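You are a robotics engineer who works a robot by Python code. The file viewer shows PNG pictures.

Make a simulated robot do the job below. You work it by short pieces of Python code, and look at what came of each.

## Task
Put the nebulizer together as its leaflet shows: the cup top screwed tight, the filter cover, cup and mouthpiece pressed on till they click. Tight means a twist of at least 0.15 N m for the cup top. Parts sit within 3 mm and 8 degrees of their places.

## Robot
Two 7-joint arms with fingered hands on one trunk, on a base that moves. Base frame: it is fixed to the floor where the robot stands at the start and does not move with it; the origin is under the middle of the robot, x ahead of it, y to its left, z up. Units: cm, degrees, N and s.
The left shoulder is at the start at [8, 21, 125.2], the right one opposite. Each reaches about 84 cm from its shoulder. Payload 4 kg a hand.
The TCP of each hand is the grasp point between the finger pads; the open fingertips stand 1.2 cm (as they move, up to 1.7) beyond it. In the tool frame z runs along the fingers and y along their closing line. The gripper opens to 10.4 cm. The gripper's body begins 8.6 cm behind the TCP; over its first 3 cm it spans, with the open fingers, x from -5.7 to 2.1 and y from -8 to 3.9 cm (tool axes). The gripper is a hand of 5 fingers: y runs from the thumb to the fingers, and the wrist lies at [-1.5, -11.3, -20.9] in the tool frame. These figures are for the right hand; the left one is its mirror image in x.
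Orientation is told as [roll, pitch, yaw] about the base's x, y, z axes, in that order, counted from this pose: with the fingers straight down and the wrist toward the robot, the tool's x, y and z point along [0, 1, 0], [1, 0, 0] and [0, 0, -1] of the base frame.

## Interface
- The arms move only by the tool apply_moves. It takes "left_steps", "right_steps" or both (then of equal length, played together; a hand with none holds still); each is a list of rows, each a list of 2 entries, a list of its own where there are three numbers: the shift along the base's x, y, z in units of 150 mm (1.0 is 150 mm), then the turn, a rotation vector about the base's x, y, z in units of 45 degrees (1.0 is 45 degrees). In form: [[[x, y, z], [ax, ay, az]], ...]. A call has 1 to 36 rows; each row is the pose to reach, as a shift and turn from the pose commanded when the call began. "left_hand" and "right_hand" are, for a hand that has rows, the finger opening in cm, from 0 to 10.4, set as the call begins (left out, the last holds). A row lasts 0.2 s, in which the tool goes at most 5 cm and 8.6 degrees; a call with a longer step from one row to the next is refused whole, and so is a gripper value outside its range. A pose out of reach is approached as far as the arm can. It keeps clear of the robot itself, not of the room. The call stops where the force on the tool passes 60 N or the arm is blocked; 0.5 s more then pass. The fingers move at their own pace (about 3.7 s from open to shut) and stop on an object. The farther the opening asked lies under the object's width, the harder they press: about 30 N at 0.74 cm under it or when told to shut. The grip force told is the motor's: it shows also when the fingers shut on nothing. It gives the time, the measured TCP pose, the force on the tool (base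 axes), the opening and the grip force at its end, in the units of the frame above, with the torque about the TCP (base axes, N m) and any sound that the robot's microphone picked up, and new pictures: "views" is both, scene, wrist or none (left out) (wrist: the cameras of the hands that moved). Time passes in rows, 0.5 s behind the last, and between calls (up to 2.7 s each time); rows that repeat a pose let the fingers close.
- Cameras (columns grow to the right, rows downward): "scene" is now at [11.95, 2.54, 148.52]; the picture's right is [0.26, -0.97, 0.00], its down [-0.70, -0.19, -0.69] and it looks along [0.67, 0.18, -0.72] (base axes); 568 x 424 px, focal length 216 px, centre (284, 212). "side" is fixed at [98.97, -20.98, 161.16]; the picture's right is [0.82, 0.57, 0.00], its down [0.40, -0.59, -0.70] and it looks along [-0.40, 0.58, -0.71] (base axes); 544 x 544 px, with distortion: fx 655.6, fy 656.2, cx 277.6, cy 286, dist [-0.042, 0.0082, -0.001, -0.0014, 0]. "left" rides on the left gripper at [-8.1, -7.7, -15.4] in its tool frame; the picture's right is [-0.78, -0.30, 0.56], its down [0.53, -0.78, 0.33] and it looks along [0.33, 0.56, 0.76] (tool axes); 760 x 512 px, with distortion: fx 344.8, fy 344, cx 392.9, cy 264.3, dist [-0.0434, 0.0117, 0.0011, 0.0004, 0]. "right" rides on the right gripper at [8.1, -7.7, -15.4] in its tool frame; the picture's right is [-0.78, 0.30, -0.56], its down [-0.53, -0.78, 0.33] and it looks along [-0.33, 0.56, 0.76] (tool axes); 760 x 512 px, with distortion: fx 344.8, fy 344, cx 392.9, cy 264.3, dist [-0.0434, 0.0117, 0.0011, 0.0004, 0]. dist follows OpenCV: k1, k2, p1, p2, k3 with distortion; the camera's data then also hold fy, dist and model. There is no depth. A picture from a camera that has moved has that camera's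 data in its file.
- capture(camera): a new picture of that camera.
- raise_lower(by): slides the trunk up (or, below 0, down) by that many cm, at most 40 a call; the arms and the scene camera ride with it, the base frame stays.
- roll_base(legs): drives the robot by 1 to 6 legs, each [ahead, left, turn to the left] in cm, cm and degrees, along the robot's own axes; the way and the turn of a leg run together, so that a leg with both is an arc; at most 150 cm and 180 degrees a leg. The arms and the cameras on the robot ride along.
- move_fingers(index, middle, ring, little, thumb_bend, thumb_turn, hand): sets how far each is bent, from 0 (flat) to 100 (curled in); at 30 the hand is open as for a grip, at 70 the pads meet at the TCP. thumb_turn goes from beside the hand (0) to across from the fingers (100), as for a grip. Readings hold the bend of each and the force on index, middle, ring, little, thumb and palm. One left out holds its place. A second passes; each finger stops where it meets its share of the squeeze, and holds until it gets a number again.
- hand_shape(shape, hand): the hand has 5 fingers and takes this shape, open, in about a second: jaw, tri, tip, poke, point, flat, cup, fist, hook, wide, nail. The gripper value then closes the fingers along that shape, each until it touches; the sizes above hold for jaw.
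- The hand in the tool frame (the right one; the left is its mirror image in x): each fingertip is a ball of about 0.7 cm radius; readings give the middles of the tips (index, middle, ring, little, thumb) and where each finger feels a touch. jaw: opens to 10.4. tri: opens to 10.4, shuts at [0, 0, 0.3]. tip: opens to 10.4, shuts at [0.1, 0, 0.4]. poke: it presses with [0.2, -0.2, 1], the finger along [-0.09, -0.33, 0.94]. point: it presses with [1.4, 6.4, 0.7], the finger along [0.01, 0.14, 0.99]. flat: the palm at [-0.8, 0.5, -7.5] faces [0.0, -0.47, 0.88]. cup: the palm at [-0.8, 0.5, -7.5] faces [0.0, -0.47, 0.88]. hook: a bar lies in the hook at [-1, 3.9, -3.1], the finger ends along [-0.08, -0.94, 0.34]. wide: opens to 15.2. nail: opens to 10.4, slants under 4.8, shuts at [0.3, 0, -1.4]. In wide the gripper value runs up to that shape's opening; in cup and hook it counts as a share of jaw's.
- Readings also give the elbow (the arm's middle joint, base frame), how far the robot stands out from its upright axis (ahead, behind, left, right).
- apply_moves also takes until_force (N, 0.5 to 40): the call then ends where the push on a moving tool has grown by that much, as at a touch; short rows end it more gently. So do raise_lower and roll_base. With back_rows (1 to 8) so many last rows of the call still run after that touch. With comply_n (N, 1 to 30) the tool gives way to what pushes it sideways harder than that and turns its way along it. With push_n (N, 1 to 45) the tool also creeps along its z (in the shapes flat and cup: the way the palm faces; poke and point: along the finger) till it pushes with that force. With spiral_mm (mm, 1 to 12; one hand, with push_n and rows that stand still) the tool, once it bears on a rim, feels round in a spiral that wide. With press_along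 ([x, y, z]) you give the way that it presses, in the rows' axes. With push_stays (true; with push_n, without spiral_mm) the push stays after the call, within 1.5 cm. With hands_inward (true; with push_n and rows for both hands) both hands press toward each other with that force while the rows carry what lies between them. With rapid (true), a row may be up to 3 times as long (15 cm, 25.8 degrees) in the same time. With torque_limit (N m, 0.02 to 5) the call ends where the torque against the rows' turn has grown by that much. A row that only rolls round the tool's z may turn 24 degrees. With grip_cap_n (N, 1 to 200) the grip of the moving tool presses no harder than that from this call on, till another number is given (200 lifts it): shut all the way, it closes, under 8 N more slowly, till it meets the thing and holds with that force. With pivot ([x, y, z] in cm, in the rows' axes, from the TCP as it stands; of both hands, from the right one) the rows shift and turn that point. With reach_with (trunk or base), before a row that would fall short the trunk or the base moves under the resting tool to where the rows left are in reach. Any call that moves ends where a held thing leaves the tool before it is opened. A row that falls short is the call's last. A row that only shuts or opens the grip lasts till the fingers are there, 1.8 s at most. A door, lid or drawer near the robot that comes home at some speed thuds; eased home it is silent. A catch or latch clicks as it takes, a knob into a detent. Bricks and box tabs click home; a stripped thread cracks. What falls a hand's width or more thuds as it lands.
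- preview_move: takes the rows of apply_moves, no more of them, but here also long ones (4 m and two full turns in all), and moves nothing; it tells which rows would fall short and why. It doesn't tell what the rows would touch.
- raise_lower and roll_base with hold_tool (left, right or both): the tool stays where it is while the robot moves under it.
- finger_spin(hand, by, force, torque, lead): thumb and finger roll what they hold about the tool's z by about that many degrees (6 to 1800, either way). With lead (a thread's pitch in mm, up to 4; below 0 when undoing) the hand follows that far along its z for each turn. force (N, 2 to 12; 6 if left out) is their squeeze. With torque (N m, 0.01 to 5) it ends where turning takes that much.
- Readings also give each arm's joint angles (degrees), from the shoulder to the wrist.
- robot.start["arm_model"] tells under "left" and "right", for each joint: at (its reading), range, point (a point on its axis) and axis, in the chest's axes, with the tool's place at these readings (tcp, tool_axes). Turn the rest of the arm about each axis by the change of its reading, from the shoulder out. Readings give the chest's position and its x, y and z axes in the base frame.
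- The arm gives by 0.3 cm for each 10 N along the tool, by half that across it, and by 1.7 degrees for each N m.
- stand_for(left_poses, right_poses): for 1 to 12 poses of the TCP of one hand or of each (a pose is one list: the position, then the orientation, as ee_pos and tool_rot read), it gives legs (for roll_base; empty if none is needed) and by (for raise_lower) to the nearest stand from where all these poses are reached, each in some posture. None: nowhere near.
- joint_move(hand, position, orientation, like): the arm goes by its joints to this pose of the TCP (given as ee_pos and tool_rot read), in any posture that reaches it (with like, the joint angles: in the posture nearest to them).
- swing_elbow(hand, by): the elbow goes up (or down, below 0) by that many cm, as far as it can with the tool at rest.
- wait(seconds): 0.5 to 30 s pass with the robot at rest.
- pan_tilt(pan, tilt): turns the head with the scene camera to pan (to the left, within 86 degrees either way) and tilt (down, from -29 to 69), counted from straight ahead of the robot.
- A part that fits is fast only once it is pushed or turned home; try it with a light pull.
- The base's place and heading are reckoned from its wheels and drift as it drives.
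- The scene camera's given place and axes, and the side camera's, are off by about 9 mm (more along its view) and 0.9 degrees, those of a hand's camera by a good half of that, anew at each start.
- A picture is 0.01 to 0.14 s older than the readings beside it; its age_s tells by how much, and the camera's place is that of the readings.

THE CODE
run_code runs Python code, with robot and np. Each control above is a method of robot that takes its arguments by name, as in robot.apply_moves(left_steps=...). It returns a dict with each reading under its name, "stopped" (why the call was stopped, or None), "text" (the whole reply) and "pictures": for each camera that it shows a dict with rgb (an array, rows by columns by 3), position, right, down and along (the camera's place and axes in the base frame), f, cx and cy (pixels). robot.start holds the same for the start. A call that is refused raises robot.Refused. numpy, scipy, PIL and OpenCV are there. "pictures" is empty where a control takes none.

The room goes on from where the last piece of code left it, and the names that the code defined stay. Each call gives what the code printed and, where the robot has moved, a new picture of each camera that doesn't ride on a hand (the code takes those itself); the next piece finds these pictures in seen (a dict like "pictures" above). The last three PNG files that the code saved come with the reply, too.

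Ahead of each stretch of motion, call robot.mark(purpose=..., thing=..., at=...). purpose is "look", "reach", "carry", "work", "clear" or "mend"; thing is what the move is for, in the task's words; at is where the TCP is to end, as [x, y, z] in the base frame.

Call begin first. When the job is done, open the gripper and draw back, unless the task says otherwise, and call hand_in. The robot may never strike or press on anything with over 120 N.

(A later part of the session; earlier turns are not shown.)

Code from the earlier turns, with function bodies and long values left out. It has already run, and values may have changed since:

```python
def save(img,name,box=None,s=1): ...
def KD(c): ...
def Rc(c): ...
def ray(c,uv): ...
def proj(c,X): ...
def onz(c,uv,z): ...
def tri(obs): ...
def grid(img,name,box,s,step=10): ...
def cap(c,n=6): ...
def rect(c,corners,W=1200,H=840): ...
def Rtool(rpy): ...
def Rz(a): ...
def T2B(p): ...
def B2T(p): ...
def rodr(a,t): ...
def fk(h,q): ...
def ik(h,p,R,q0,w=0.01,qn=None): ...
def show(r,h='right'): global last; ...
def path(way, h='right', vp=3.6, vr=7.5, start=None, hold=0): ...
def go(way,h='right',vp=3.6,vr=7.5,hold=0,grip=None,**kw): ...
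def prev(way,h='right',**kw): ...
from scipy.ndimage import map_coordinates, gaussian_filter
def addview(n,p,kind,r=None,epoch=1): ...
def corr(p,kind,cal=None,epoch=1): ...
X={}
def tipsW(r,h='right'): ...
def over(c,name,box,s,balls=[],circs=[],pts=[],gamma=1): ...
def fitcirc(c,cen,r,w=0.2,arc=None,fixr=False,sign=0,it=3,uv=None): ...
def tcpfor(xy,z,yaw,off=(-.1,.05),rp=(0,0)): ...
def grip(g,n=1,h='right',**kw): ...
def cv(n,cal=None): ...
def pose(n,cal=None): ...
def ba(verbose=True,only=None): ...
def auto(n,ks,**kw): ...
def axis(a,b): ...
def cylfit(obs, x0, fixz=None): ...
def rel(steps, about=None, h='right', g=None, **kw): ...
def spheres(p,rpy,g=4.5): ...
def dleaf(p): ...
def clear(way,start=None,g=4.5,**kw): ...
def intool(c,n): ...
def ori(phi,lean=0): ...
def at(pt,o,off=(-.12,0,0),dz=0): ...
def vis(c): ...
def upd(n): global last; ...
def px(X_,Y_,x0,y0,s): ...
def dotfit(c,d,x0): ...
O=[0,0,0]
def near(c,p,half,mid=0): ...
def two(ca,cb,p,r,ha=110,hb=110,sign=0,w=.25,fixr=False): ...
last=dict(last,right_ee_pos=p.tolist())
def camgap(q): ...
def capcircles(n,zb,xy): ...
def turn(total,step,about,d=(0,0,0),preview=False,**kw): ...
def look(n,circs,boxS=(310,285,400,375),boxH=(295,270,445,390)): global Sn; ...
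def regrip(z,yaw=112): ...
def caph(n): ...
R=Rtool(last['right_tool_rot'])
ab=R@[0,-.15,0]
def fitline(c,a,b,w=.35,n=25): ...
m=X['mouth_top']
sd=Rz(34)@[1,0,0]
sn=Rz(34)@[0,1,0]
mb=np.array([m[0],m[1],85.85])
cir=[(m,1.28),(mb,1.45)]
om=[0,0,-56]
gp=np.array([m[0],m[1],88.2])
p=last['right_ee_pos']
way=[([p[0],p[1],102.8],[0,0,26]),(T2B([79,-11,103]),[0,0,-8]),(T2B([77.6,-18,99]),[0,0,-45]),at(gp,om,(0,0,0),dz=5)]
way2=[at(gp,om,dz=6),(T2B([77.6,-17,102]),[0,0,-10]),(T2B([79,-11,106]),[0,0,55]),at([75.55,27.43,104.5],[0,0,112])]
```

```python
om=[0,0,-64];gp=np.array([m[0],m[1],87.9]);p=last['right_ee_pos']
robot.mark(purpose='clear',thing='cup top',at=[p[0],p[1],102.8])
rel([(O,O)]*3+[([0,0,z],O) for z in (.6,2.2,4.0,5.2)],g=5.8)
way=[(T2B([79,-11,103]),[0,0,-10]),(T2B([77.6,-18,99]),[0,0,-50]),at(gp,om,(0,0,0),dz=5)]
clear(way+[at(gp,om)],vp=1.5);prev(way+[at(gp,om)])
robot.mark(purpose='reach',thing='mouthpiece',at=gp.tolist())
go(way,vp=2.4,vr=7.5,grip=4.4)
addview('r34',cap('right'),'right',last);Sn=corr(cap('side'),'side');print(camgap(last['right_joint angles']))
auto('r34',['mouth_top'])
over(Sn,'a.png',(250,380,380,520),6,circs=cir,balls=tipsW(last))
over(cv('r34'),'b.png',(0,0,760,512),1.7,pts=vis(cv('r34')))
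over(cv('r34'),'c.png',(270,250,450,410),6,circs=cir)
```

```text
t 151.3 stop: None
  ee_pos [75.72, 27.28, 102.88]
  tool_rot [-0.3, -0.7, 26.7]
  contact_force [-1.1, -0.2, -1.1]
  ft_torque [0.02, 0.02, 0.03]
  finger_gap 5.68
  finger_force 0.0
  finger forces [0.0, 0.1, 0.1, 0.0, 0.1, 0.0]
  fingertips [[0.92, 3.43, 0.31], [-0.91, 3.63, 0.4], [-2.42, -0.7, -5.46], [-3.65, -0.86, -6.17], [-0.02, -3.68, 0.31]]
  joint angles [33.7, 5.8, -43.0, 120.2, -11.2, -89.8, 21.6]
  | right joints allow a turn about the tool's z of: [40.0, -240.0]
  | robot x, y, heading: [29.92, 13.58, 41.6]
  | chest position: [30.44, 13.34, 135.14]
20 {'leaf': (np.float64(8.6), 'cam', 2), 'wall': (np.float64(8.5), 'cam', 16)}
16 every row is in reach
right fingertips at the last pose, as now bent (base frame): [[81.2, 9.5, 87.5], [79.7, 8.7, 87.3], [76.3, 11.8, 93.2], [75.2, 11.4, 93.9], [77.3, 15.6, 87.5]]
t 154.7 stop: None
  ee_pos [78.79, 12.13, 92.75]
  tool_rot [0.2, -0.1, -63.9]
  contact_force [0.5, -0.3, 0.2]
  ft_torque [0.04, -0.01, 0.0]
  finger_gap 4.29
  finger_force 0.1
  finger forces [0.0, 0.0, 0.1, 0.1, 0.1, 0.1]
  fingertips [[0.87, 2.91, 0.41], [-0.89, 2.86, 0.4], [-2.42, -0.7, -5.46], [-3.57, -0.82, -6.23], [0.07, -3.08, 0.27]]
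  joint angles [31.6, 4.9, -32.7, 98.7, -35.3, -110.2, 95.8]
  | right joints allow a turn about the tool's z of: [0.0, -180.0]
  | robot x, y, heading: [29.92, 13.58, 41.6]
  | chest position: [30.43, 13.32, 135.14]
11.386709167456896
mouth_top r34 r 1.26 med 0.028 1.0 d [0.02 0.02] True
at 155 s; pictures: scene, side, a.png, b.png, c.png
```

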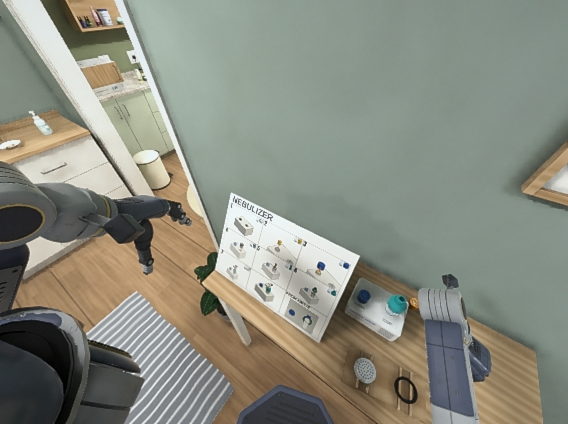

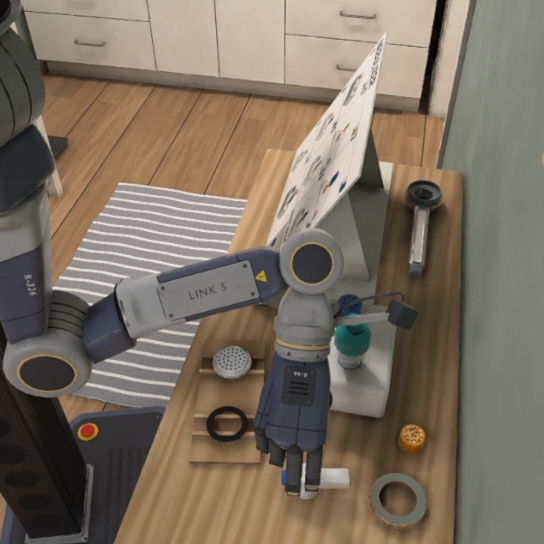

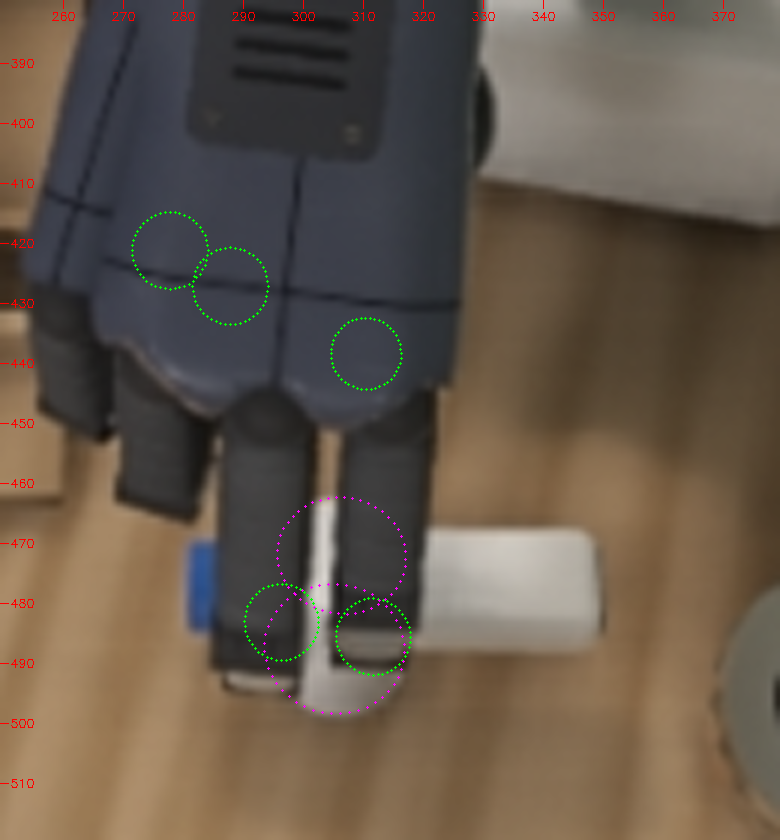

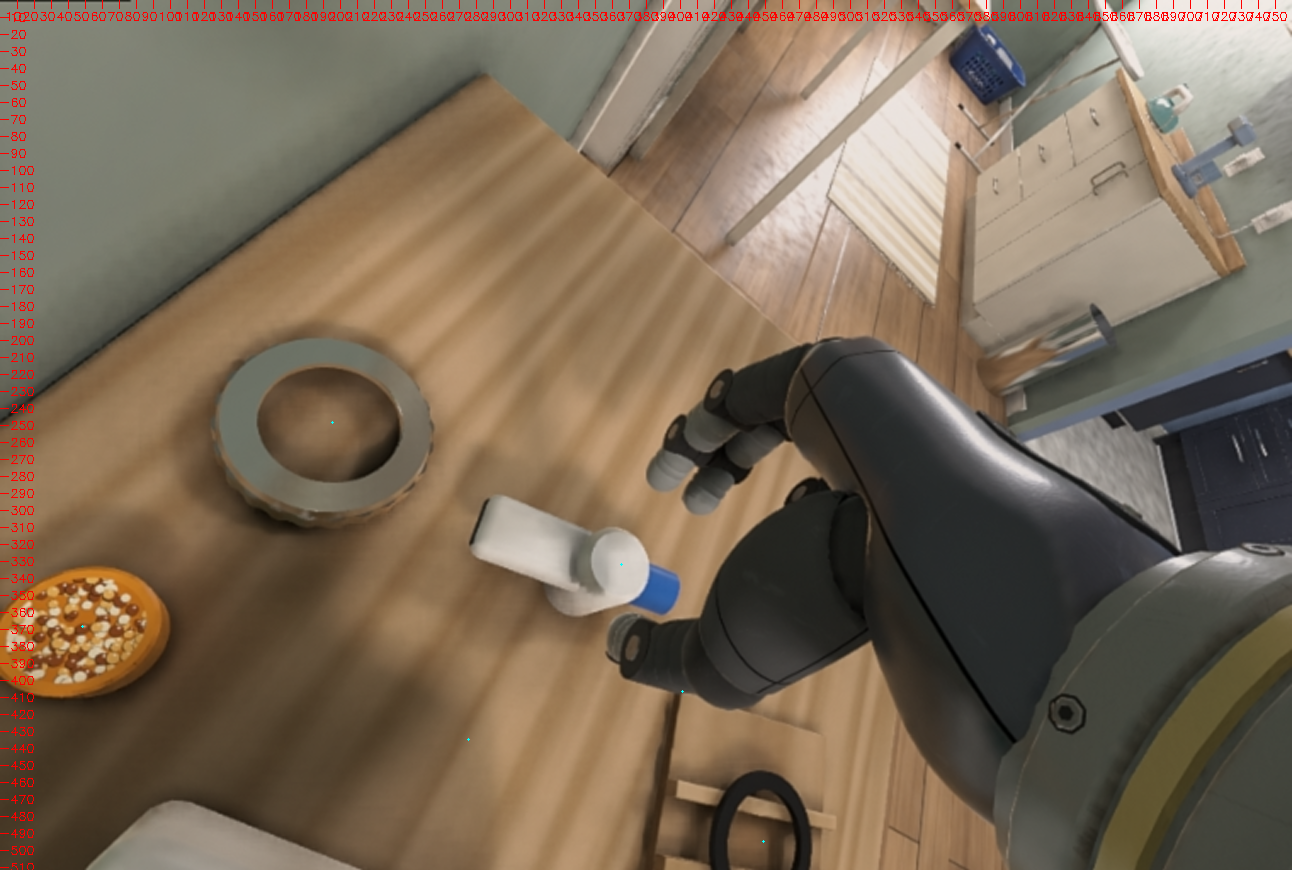

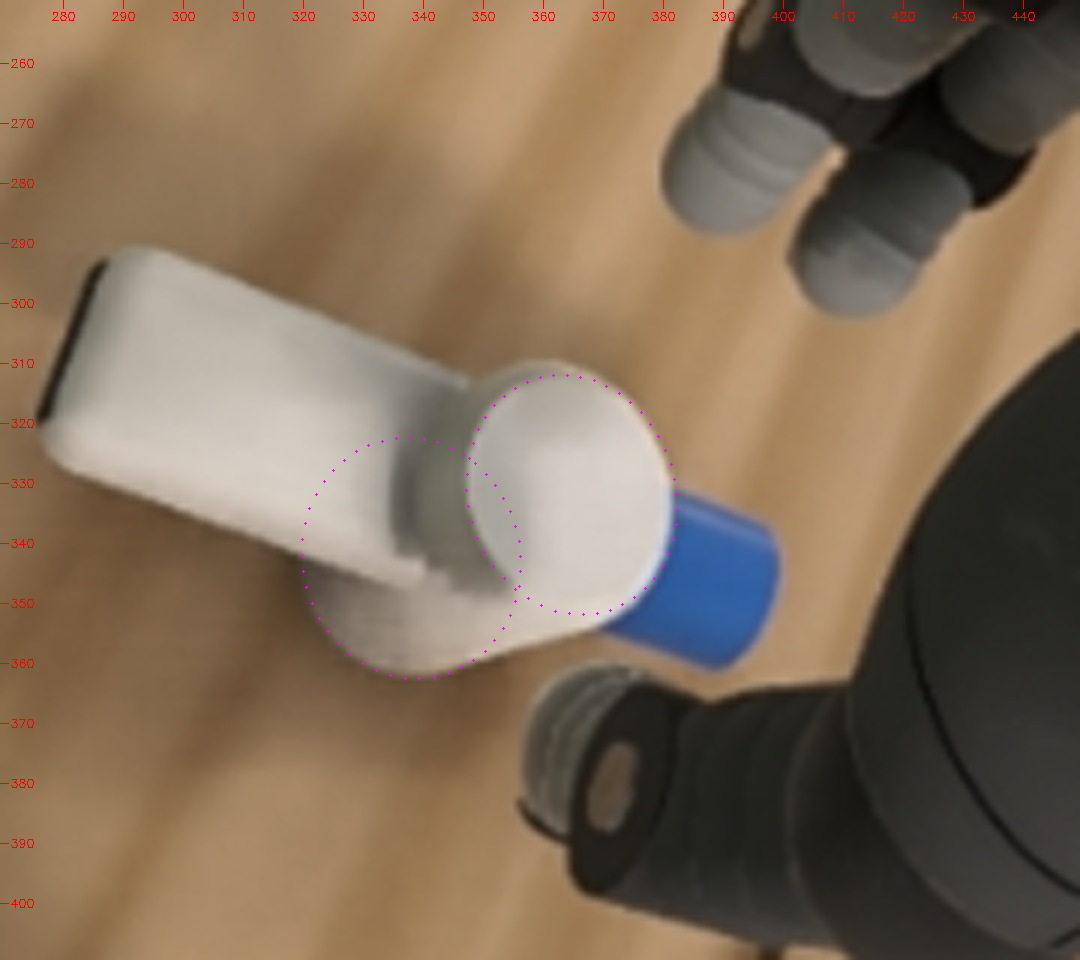

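```python
gp=np.array([m[0]+.02,m[1]+.02,87.9])
go([at(gp,om,(0,-.05,0))],vp=.9,until_force=4)
addview('r35',cap('right'),'right',last)
over(cv('r35'),'a.png',(280,240,460,400),5,circs=cir)
if not last['stopped']:
    grip(0,grip_cap_n=20)
    addview('r36',cap('right'),'right',last)
    over(cv('r36'),'b.png',(280,240,460,400),5,circs=cir)
```

```text
t 157.2 stop: None
  ee_pos [78.82, 12.3, 87.78]
  tool_rot [-0.2, 0.1, -64.3]
  contact_force [0.4, -0.3, 0.7]
  ft_torque [0.01, -0.02, 0.01]
  finger_gap 4.29
  finger_force 0.0
  finger forces [0.1, 0.0, 0.1, 0.0, 0.1, 0.0]
  fingertips [[0.87, 2.91, 0.41], [-0.89, 2.86, 0.4], [-2.42, -0.7, -5.46], [-3.57, -0.82, -6.23], [0.07, -3.08, 0.27]]
  joint angles [31.5, 3.1, -31.8, 90.9, -34.4, -102.5, 100.8]
  | right joints allow a turn about the tool's z of: [20.0, -200.0]
  | robot x, y, heading: [29.92, 13.58, 41.6]
  | chest position: [30.43, 13.32, 135.14]
t 158.9 stop: None
  ee_pos [78.81, 12.31, 87.79]
  tool_rot [-0.2, 0.1, -64.3]
  contact_force [-0.2, 0.2, 0.2]
  ft_torque [0.01, 0.01, 0.0]
  finger_gap 2.15
  finger_force 20.1
  finger forces [9.0, 7.8, 0.1, 0.0, 17.9, 0.0]
  fingertips [[0.9, 1.94, 0.37], [-1.01, 1.81, 0.45], [-2.52, -0.73, -6.08], [-3.57, -0.66, -6.56], [0.04, -1.73, 0.26]]
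  joint angles [31.5, 3.1, -31.8, 90.9, -34.4, -102.5, 100.8]
  | right_touch: [[0.71, 1.56, 0.3], [-0.68, 1.45, 0.41], -, -, [-0.03, -1.11, 0.27]]
  | right joints allow a turn about the tool's z of: [20.0, -200.0]
  | robot x, y, heading: [29.92, 13.58, 41.6]
  | chest position: [30.43, 13.32, 135.14]
at 159 s; pictures: scene, side, a.png, b.png
```

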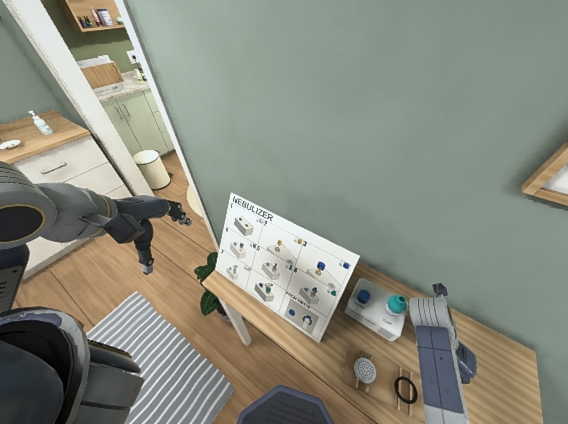

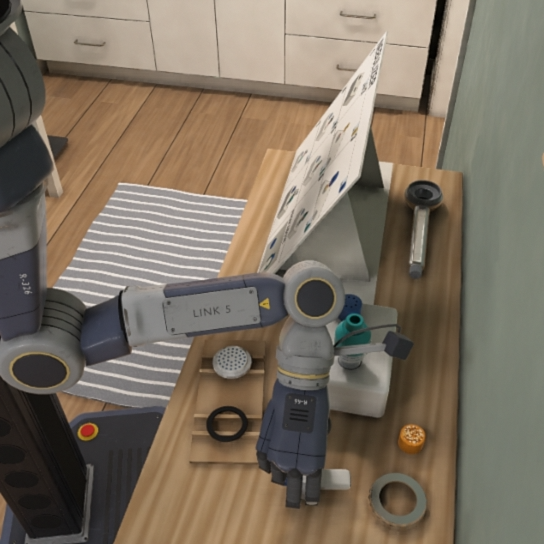

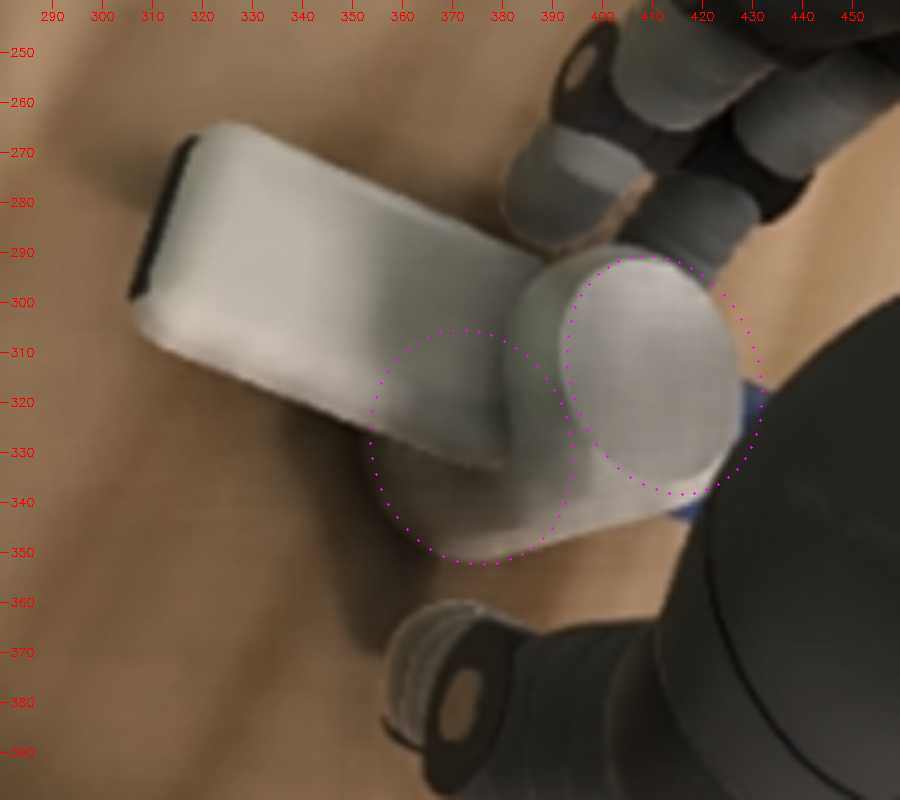

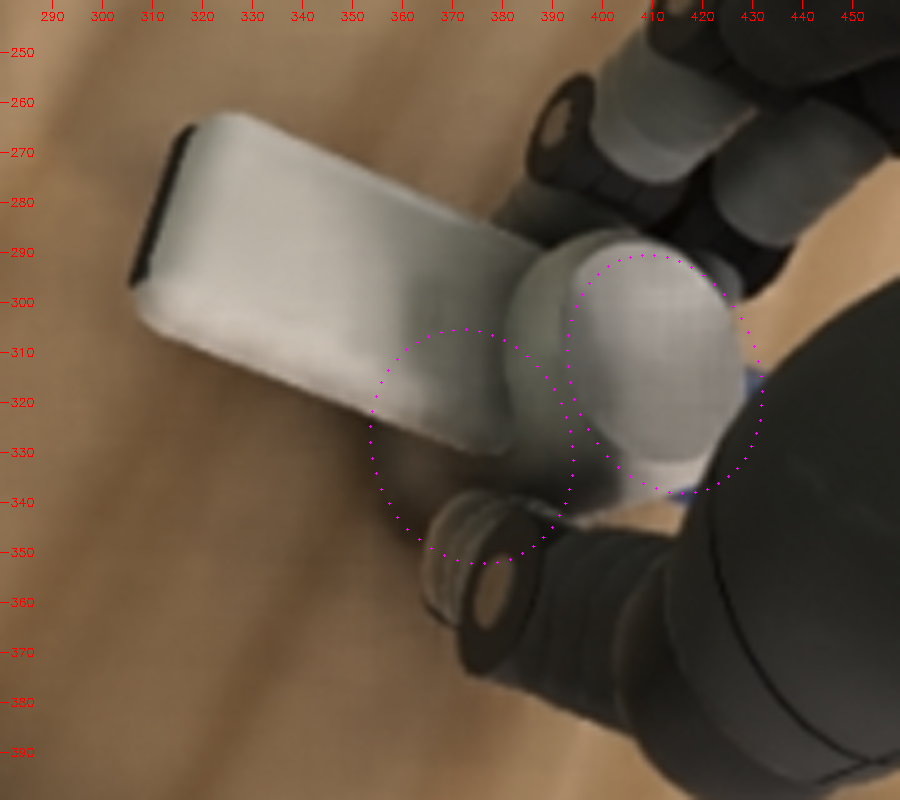

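```python
tg=at([75.55,27.43,103.9],[0,0,104.6],(0,.25,0))
robot.mark(purpose='carry',thing='mouthpiece',at=[tg[0][0],tg[0][1],101.8])
show(robot.raise_lower(by=9))
way=[(T2B([77.6,-17.5,100.5]),[0,0,-20]),(T2B([79,-11,105]),[0,0,50]),(T2B([80.1,-5,105]),[0,0,92]),tg]
clear(way);prev(way)
go(way,vp=2.4,vr=7.5)
addview('r37',cap('right'),'right',last);Sn=corr(cap('side'),'side');print(camgap(last['right_joint angles']))
t,R=pose('r37');mb=t+R@[0,.25,2.0];nt=np.array([75.55,27.43,101.0])
cir=[(mb,1.45),(mb+[0,0,3.97],1.22),(nt,.68),(nt-[0,0,1.25],1.5)]
over(Sn,'a.png',(300,270,400,380),9,circs=cir)
over(cv('r37'),'b.png',(0,0,760,512),1.7,pts=vis(cv('r37')))
over(cv('r37'),'c.png',(280,240,460,400),6,circs=cir)
```

```text
t 160.5 stop: None
  ee_pos [78.75, 12.32, 96.93]
  tool_rot [-0.2, 0.0, -64.3]
  contact_force [-0.8, -0.3, 0.4]
  ft_torque [0.01, -0.04, 0.01]
  finger_gap 2.14
  finger_force 19.7
  finger forces [9.2, 7.8, 0.0, 0.0, 17.9, 0.0]
  fingertips [[0.9, 1.94, 0.37], [-1.01, 1.81, 0.45], [-2.47, -0.49, -6.42], [-3.68, -0.6, -6.98], [0.04, -1.73, 0.26]]
  joint angles [35.2, 3.4, -35.8, 90.7, -34.1, -102.6, 101.1]
  | right_touch: [[0.74, 1.54, 0.29], [-0.73, 1.41, 0.37], -, -, [-0.03, -1.17, 0.31]]
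  | robot x, y, heading: [29.92, 13.58, 41.6]
  | chest position: [30.38, 13.5, 144.1]
25 {'leaf': (np.float64(9.2), 'idx', 24), 'wall': (np.float64(9.0), 'cam', 0)}
25 every row is in reach
right fingertips at the last pose, as now bent (base frame): [[74.3, 28.8, 103.5], [76.2, 29.0, 103.4], [78.2, 27.3, 110.3], [79.4, 27.5, 110.8], [76.1, 25.5, 103.6]]
t 165.9 stop: None
  ee_pos [75.72, 27.0, 103.96]
  tool_rot [0.3, 0.3, 104.9]
  contact_force [-0.9, 0.7, -0.7]
  ft_torque [0.01, 0.0, 0.01]
  finger_gap 2.08
  finger_force 19.5
  finger forces [9.7, 9.5, 0.1, 0.0, 18.1, 0.0]
  fingertips [[0.88, 1.94, 0.33], [-0.74, 1.77, 0.37], [-2.43, -0.38, -6.56], [-3.68, -0.6, -6.98], [0.04, -1.73, 0.26]]
  joint angles [25.5, 12.9, -10.2, 93.9, 38.6, -96.7, -70.6]
  | right_touch: [[0.81, 1.55, 0.31], [-0.6, 1.35, 0.36], -, -, [0.06, -1.21, 0.36]]
  | right joints allow a turn about the tool's z of: [150.0, -150.0]
  | robot x, y, heading: [29.92, 13.58, 41.6]
  | chest position: [30.42, 13.54, 144.1]
5.0588228719431
at 166 s; pictures: scene, side, a.png, b.png, c.png
```

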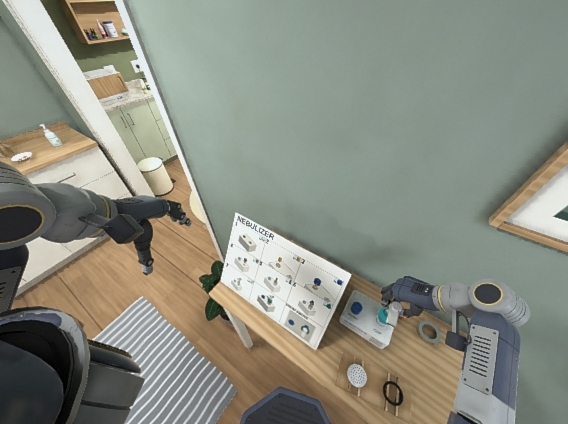

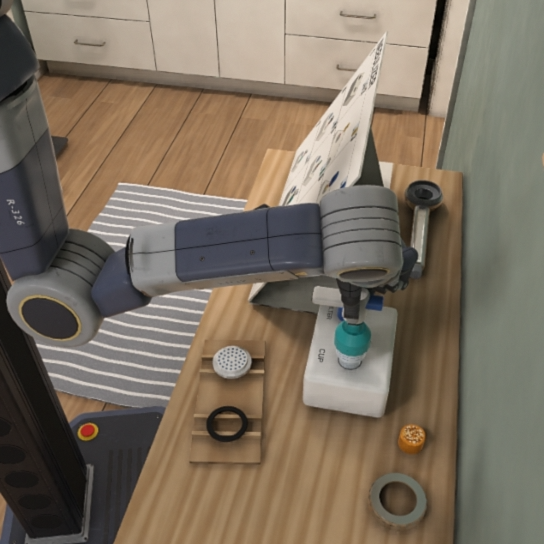

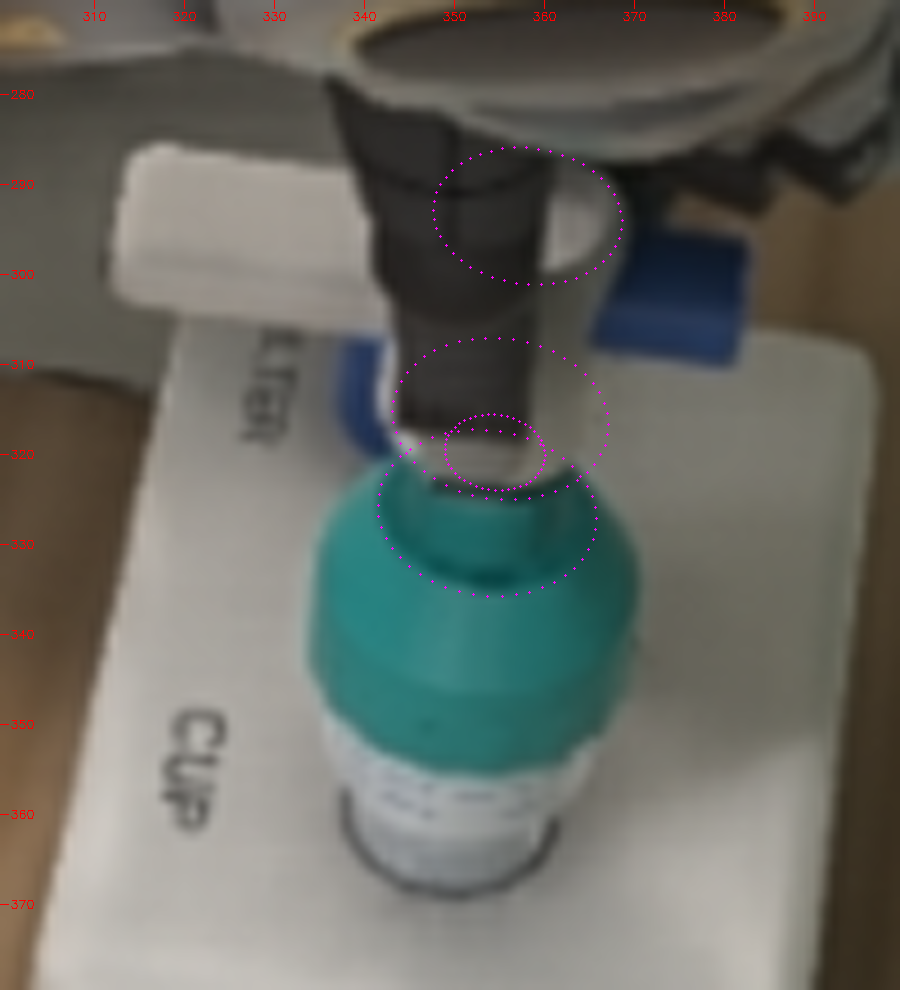

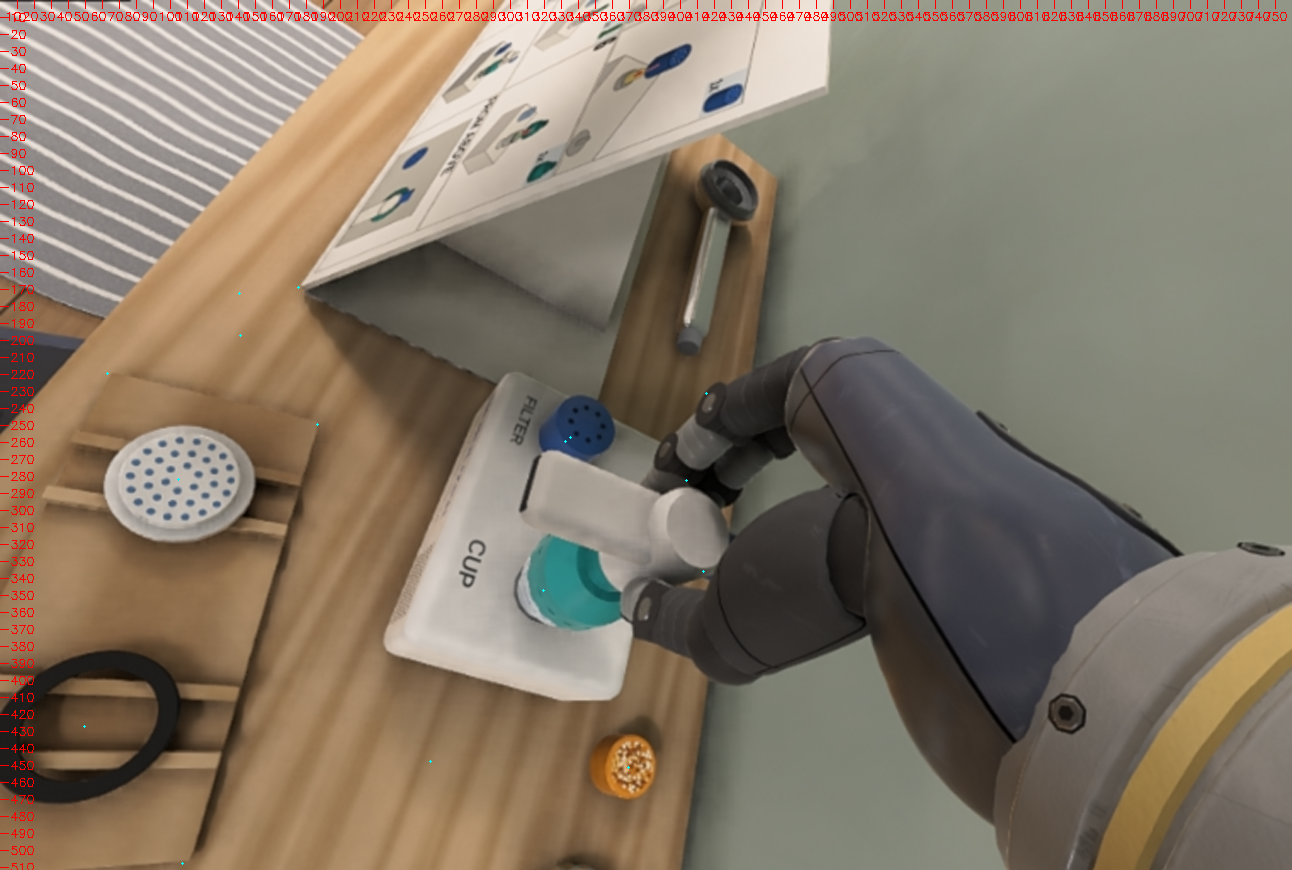

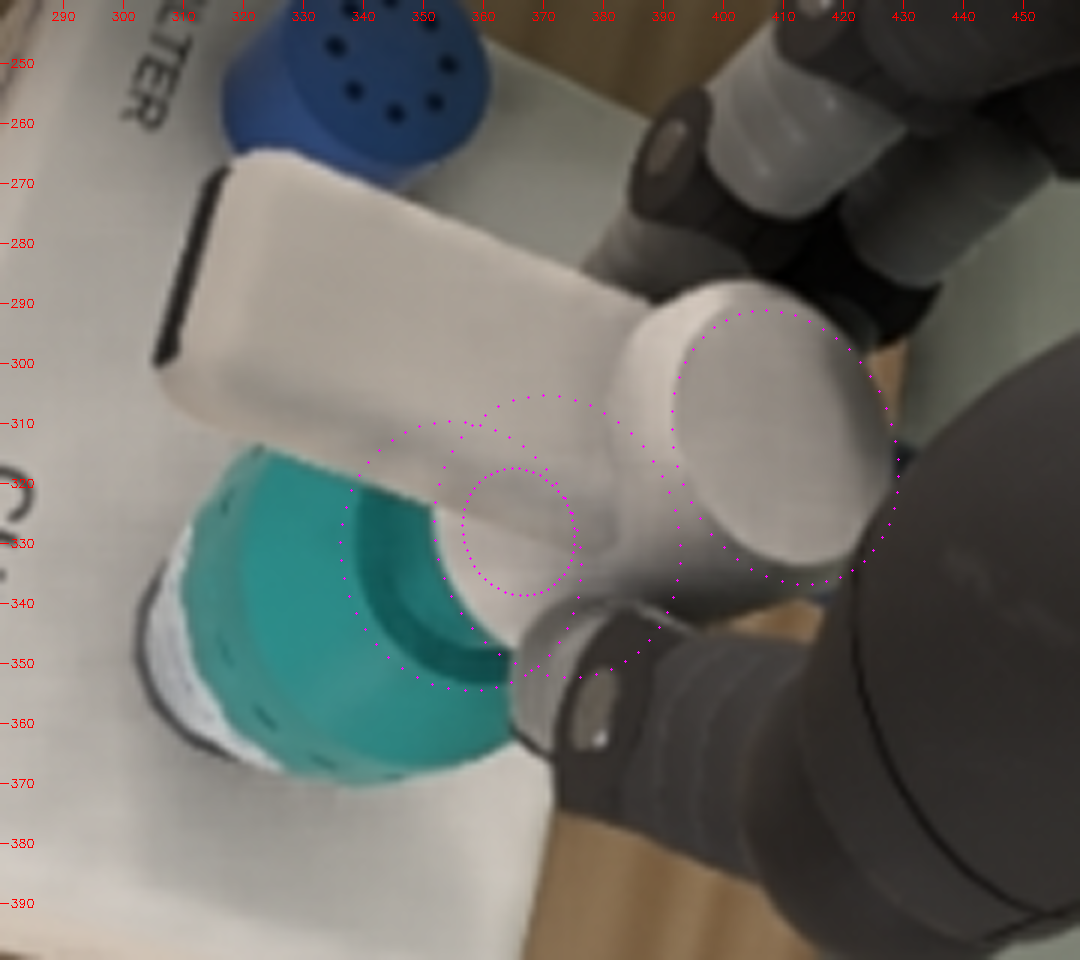

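```python
def mouthfit(n,zb,xy,head):
    c=cv(n);t,R=pose(n);p=np.array([xy[0],xy[1],zb]);az=near(c,p,0)[0][0]
    b=fitcirc(c,p,1.45,arc=[(az-15,az+45)],fixr=True,w=.25);a=fitcirc(c,p+[0,0,3.97],1.2,w=.25,arc=[(az-60,az+110)])
    print(n,'bottom',b[0].round(2),(R.T@(b[0]-t)).round(2),round(b[2],3),'top',a[0].round(2),(R.T@(a[0]-t)).round(2),round(a[1],2),round(a[2],3))
    sd=Rz(head)@[1,0,0];sn=Rz(head)@[0,1,0];q=a[0]
    print([fitline(c,q+sd*1.8+s*sn*1.1-[0,0,dz],q+sd*4.3+s*sn*1.1-[0,0,dz],w=.45) for s,dz in ((1,1.7),(-1,.8))])
    return b[0],a[0]
mouthfit('r35',85.85,m,33.9);b,a=mouthfit('r37',mb[2]+.05,mb,202.6)
c=cv('r37');az=near(c,nt,0)[0][0]
print('shoulder',fitcirc(c,nt-[0,0,1.25],1.42,arc=[(az-20,az+80)],sign=1),'disc',fitcirc(c,X['cupdisc'],1.56,arc=near(c,nt,55),sign=1,fixr=True))
print('cone foot',fitcirc(c,nt-[0,0,2.53],2.25,arc=[(az-20,az+90)],fixr=True))
print('side shoulder',fitcirc(Sn,nt-[0,0,1.25],1.42,arc=near(Sn,nt,85),sign=1))
sd=Rz(202.6)@[1,0,0];sn=Rz(202.6)@[0,1,0]
print([fitline(Sn,a+sd*2.3+s*sn*1.1-[0,0,dz],a+sd*4.6+s*sn*1.1-[0,0,dz],w=.45) for s,dz in ((1,1.7),(-1,.8))])
over(Sn,'a.png',(325,275,390,340),14,circs=[(b,1.45),(a,1.2)],gamma=.6)
over(c,'b.png',(320,270,440,380),8,circs=[(b,1.45),(a,1.2)])
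```

```text
r35 bottom [78.9  12.25 85.85] [0.06 0.08 1.93] 0.0 top [78.92 12.31 89.82] [ 0.09  0.03 -2.04] 1.19 0.007
[(np.float64(33.84), array([80.83, 14.94, 88.12])), (np.float64(34.33), array([82.04, 13.14, 89.02]))]
r37 bottom [ 75.53  27.29 102.01] [0.1  0.34 1.95] 0.007 top [ 75.54  27.3  105.98] [ 0.11  0.33 -2.02] 1.19 0.006
[(np.float64(-153.84), array([ 73.21,  24.97, 104.28])), (np.float64(-155.29), array([ 72.36,  26.99, 105.18]))]
shoulder (array([75.62432408, 27.61163773, 99.75      ]), np.float64(1.5197430225054804), 0.005266812769935791, np.float64(1.0)) disc (array([75.63499816, 27.60235334, 92.92603556]), 1.56, 0.006430575943280337, np.float64(1.0))
cone foot (array([75.62249923, 27.5674278 , 98.47      ]), 2.25, 0.01186969707963792, np.float64(1.0))
side shoulder (array([75.48201906, 27.5966182 , 99.75      ]), np.float64(1.5432440712827429), 0.011734316312503656, np.float64(1.0))
[(np.float64(-156.84), array([ 72.81,  24.89, 104.28])), (np.float64(-156.08), array([ 72.01,  26.81, 105.18]))]
at 166 s; pictures: a.png, b.png
```

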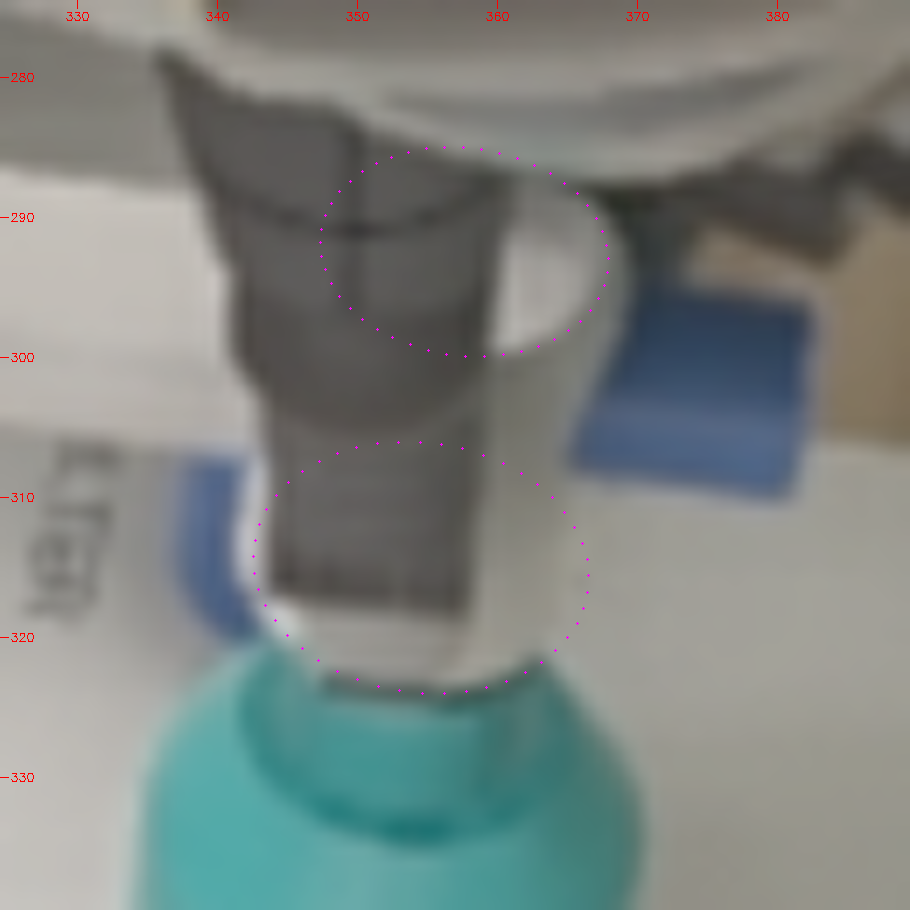

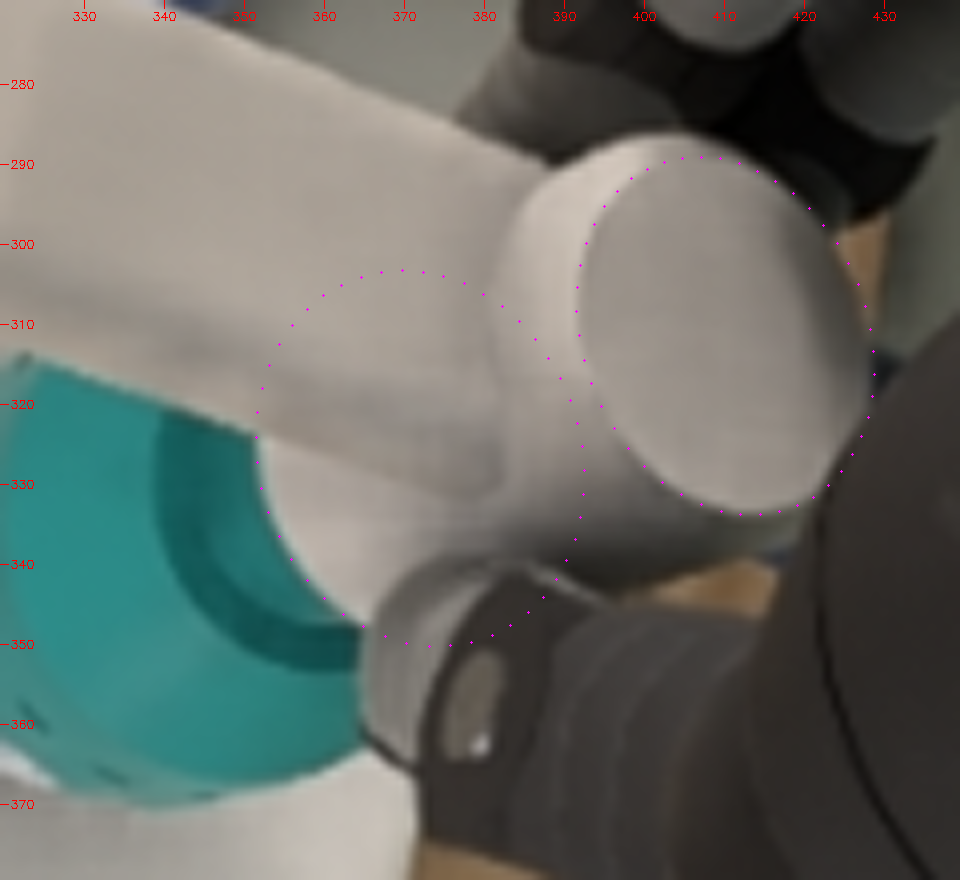

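```python
ab=b-pose('r37')[0]
d=np.array([.08,.29,0]);rv=np.array([0,0,-2.0])
st=[(d*.45+[0,0,-.15],rv*.45),(d*.85+[0,0,-.4],rv*.85)]+[(d+[0,0,-z],rv) for z in (.65,.85,1.05,1.25,1.5,1.75,2.0,2.2,2.35,2.5,2.65)]
rel(st,ab,until_force=7)
mh=np.array([75.53,27.5,99.75]);cir=[(mh,1.45),(mh+[0,0,3.97],1.2)]
look('r38',cir,boxS=(300,280,395,375),boxH=(295,250,445,390))
```

```text
t 168.7 stop: stopped in row 11 (right hand): the force on the tool changed by as much as was asked; the commanded pose now lies on the row's line, as far along as the tool got
  ee_pos [75.87, 27.31, 102.04]
  tool_rot [0.3, 0.3, 102.9]
  contact_force [0.7, -0.5, 1.0]
  ft_torque [-0.01, 0.02, 0.0]
  finger_gap 2.04
  finger_force 20.2
  finger forces [9.7, 9.3, 0.0, 0.1, 19.6, 0.0]
  fingertips [[0.9, 1.89, 0.35], [-0.75, 1.69, 0.33], [-2.43, -0.38, -6.56], [-3.68, -0.6, -6.98], [0.1, -1.7, 0.25]]
  joint angles [25.1, 11.4, -10.2, 91.8, 37.7, -92.5, -70.9]
  | right_touch: [[0.84, 1.47, 0.27], [-0.64, 1.46, 0.35], -, -, [0.12, -1.39, 0.32]]
  | right joints allow a turn about the tool's z of: [150.0, -150.0]
  | robot x, y, heading: [29.92, 13.58, 41.6]
  | chest position: [30.4, 13.48, 144.09]
  | stopped in row 11 (right hand): the force on the tool changed by as much as was asked; the commanded pose now lies on the row's line, as far along as the tool got
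at 169 s; pictures: scene, side, a.png, b.png
```

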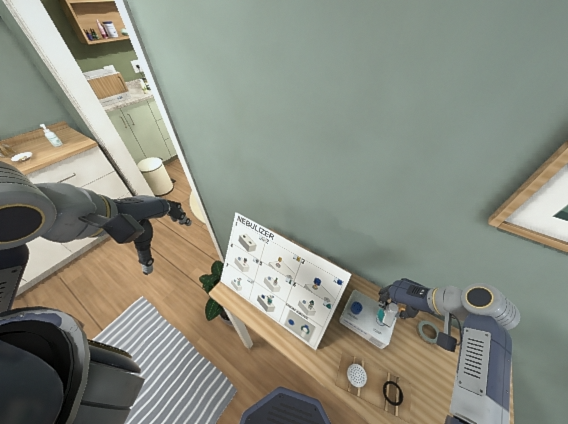

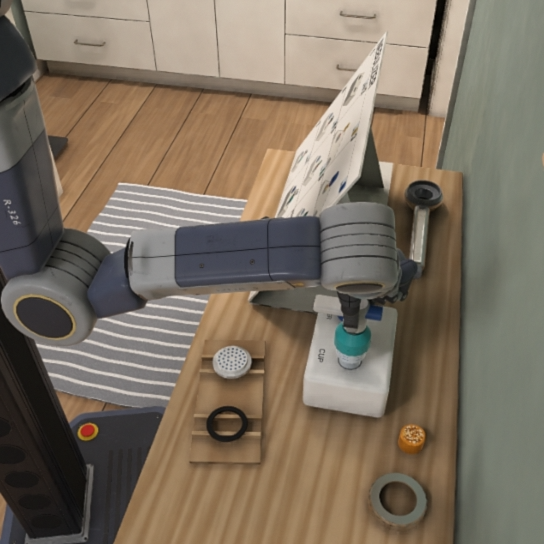

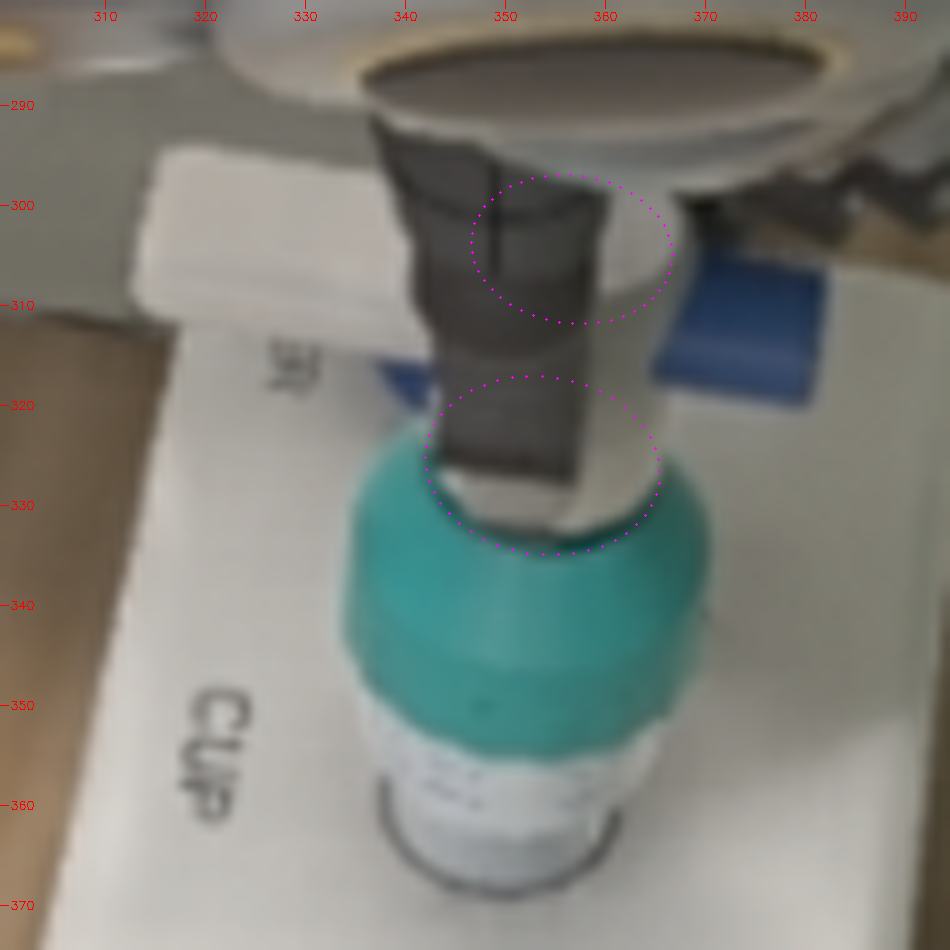

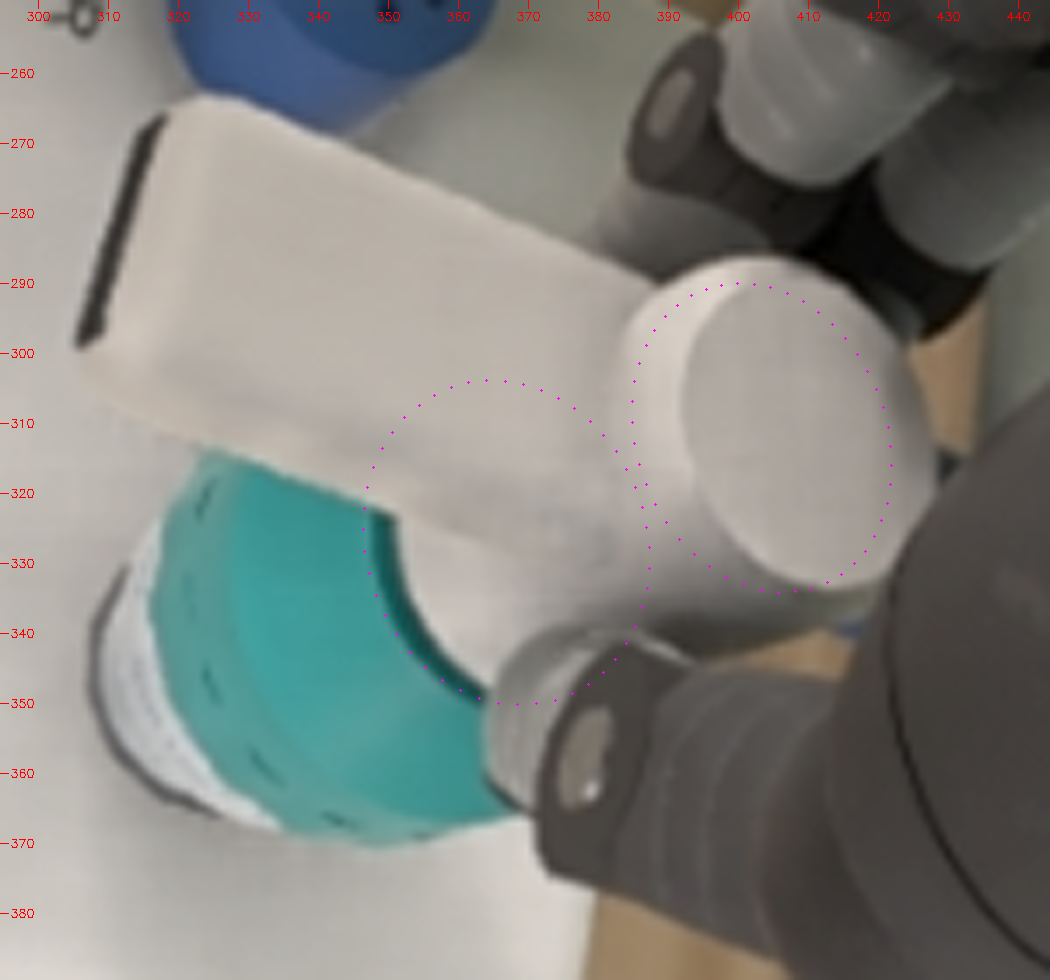

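```python
robot.mark(purpose='work',thing='mouthpiece',at=[75.85,27.3,101.7])
rel([([0,0,-z],O) for z in (.15,.3,.42,.54,.66,.78,.9,1.0)],until_force=14)
look('r39',cir,boxS=(300,280,395,375),boxH=(295,250,445,390))
```

```text
t 170.4 stop: None
  ee_pos [75.81, 27.48, 101.64]
  tool_rot [0.1, 0.1, 102.8]
  contact_force [0.2, -3.2, 11.0]
  ft_torque [0.01, -0.02, 0.05]
  finger_gap 2.05
  finger_force 19.7
  finger forces [10.5, 8.0, 0.0, 0.1, 22.3, 0.0]
  fingertips [[0.84, 1.87, 0.26], [-0.93, 1.7, 0.44], [-2.43, -0.38, -6.56], [-3.68, -0.6, -6.98], [0.05, -1.81, 0.25]]
  joint angles [25.1, 11.2, -10.1, 90.9, 37.7, -91.4, -71.7]
  | right_touch: [[0.82, 1.5, 0.34], [-0.65, 1.26, 0.38], -, -, [0.12, -1.3, 0.28]]
  | right joints allow a turn about the tool's z of: [150.0, -150.0]
  | robot x, y, heading: [29.92, 13.58, 41.6]
  | chest position: [30.22, 13.3, 144.22]
  | heard: snap
at 170 s; pictures: scene, side, a.png, b.png
```

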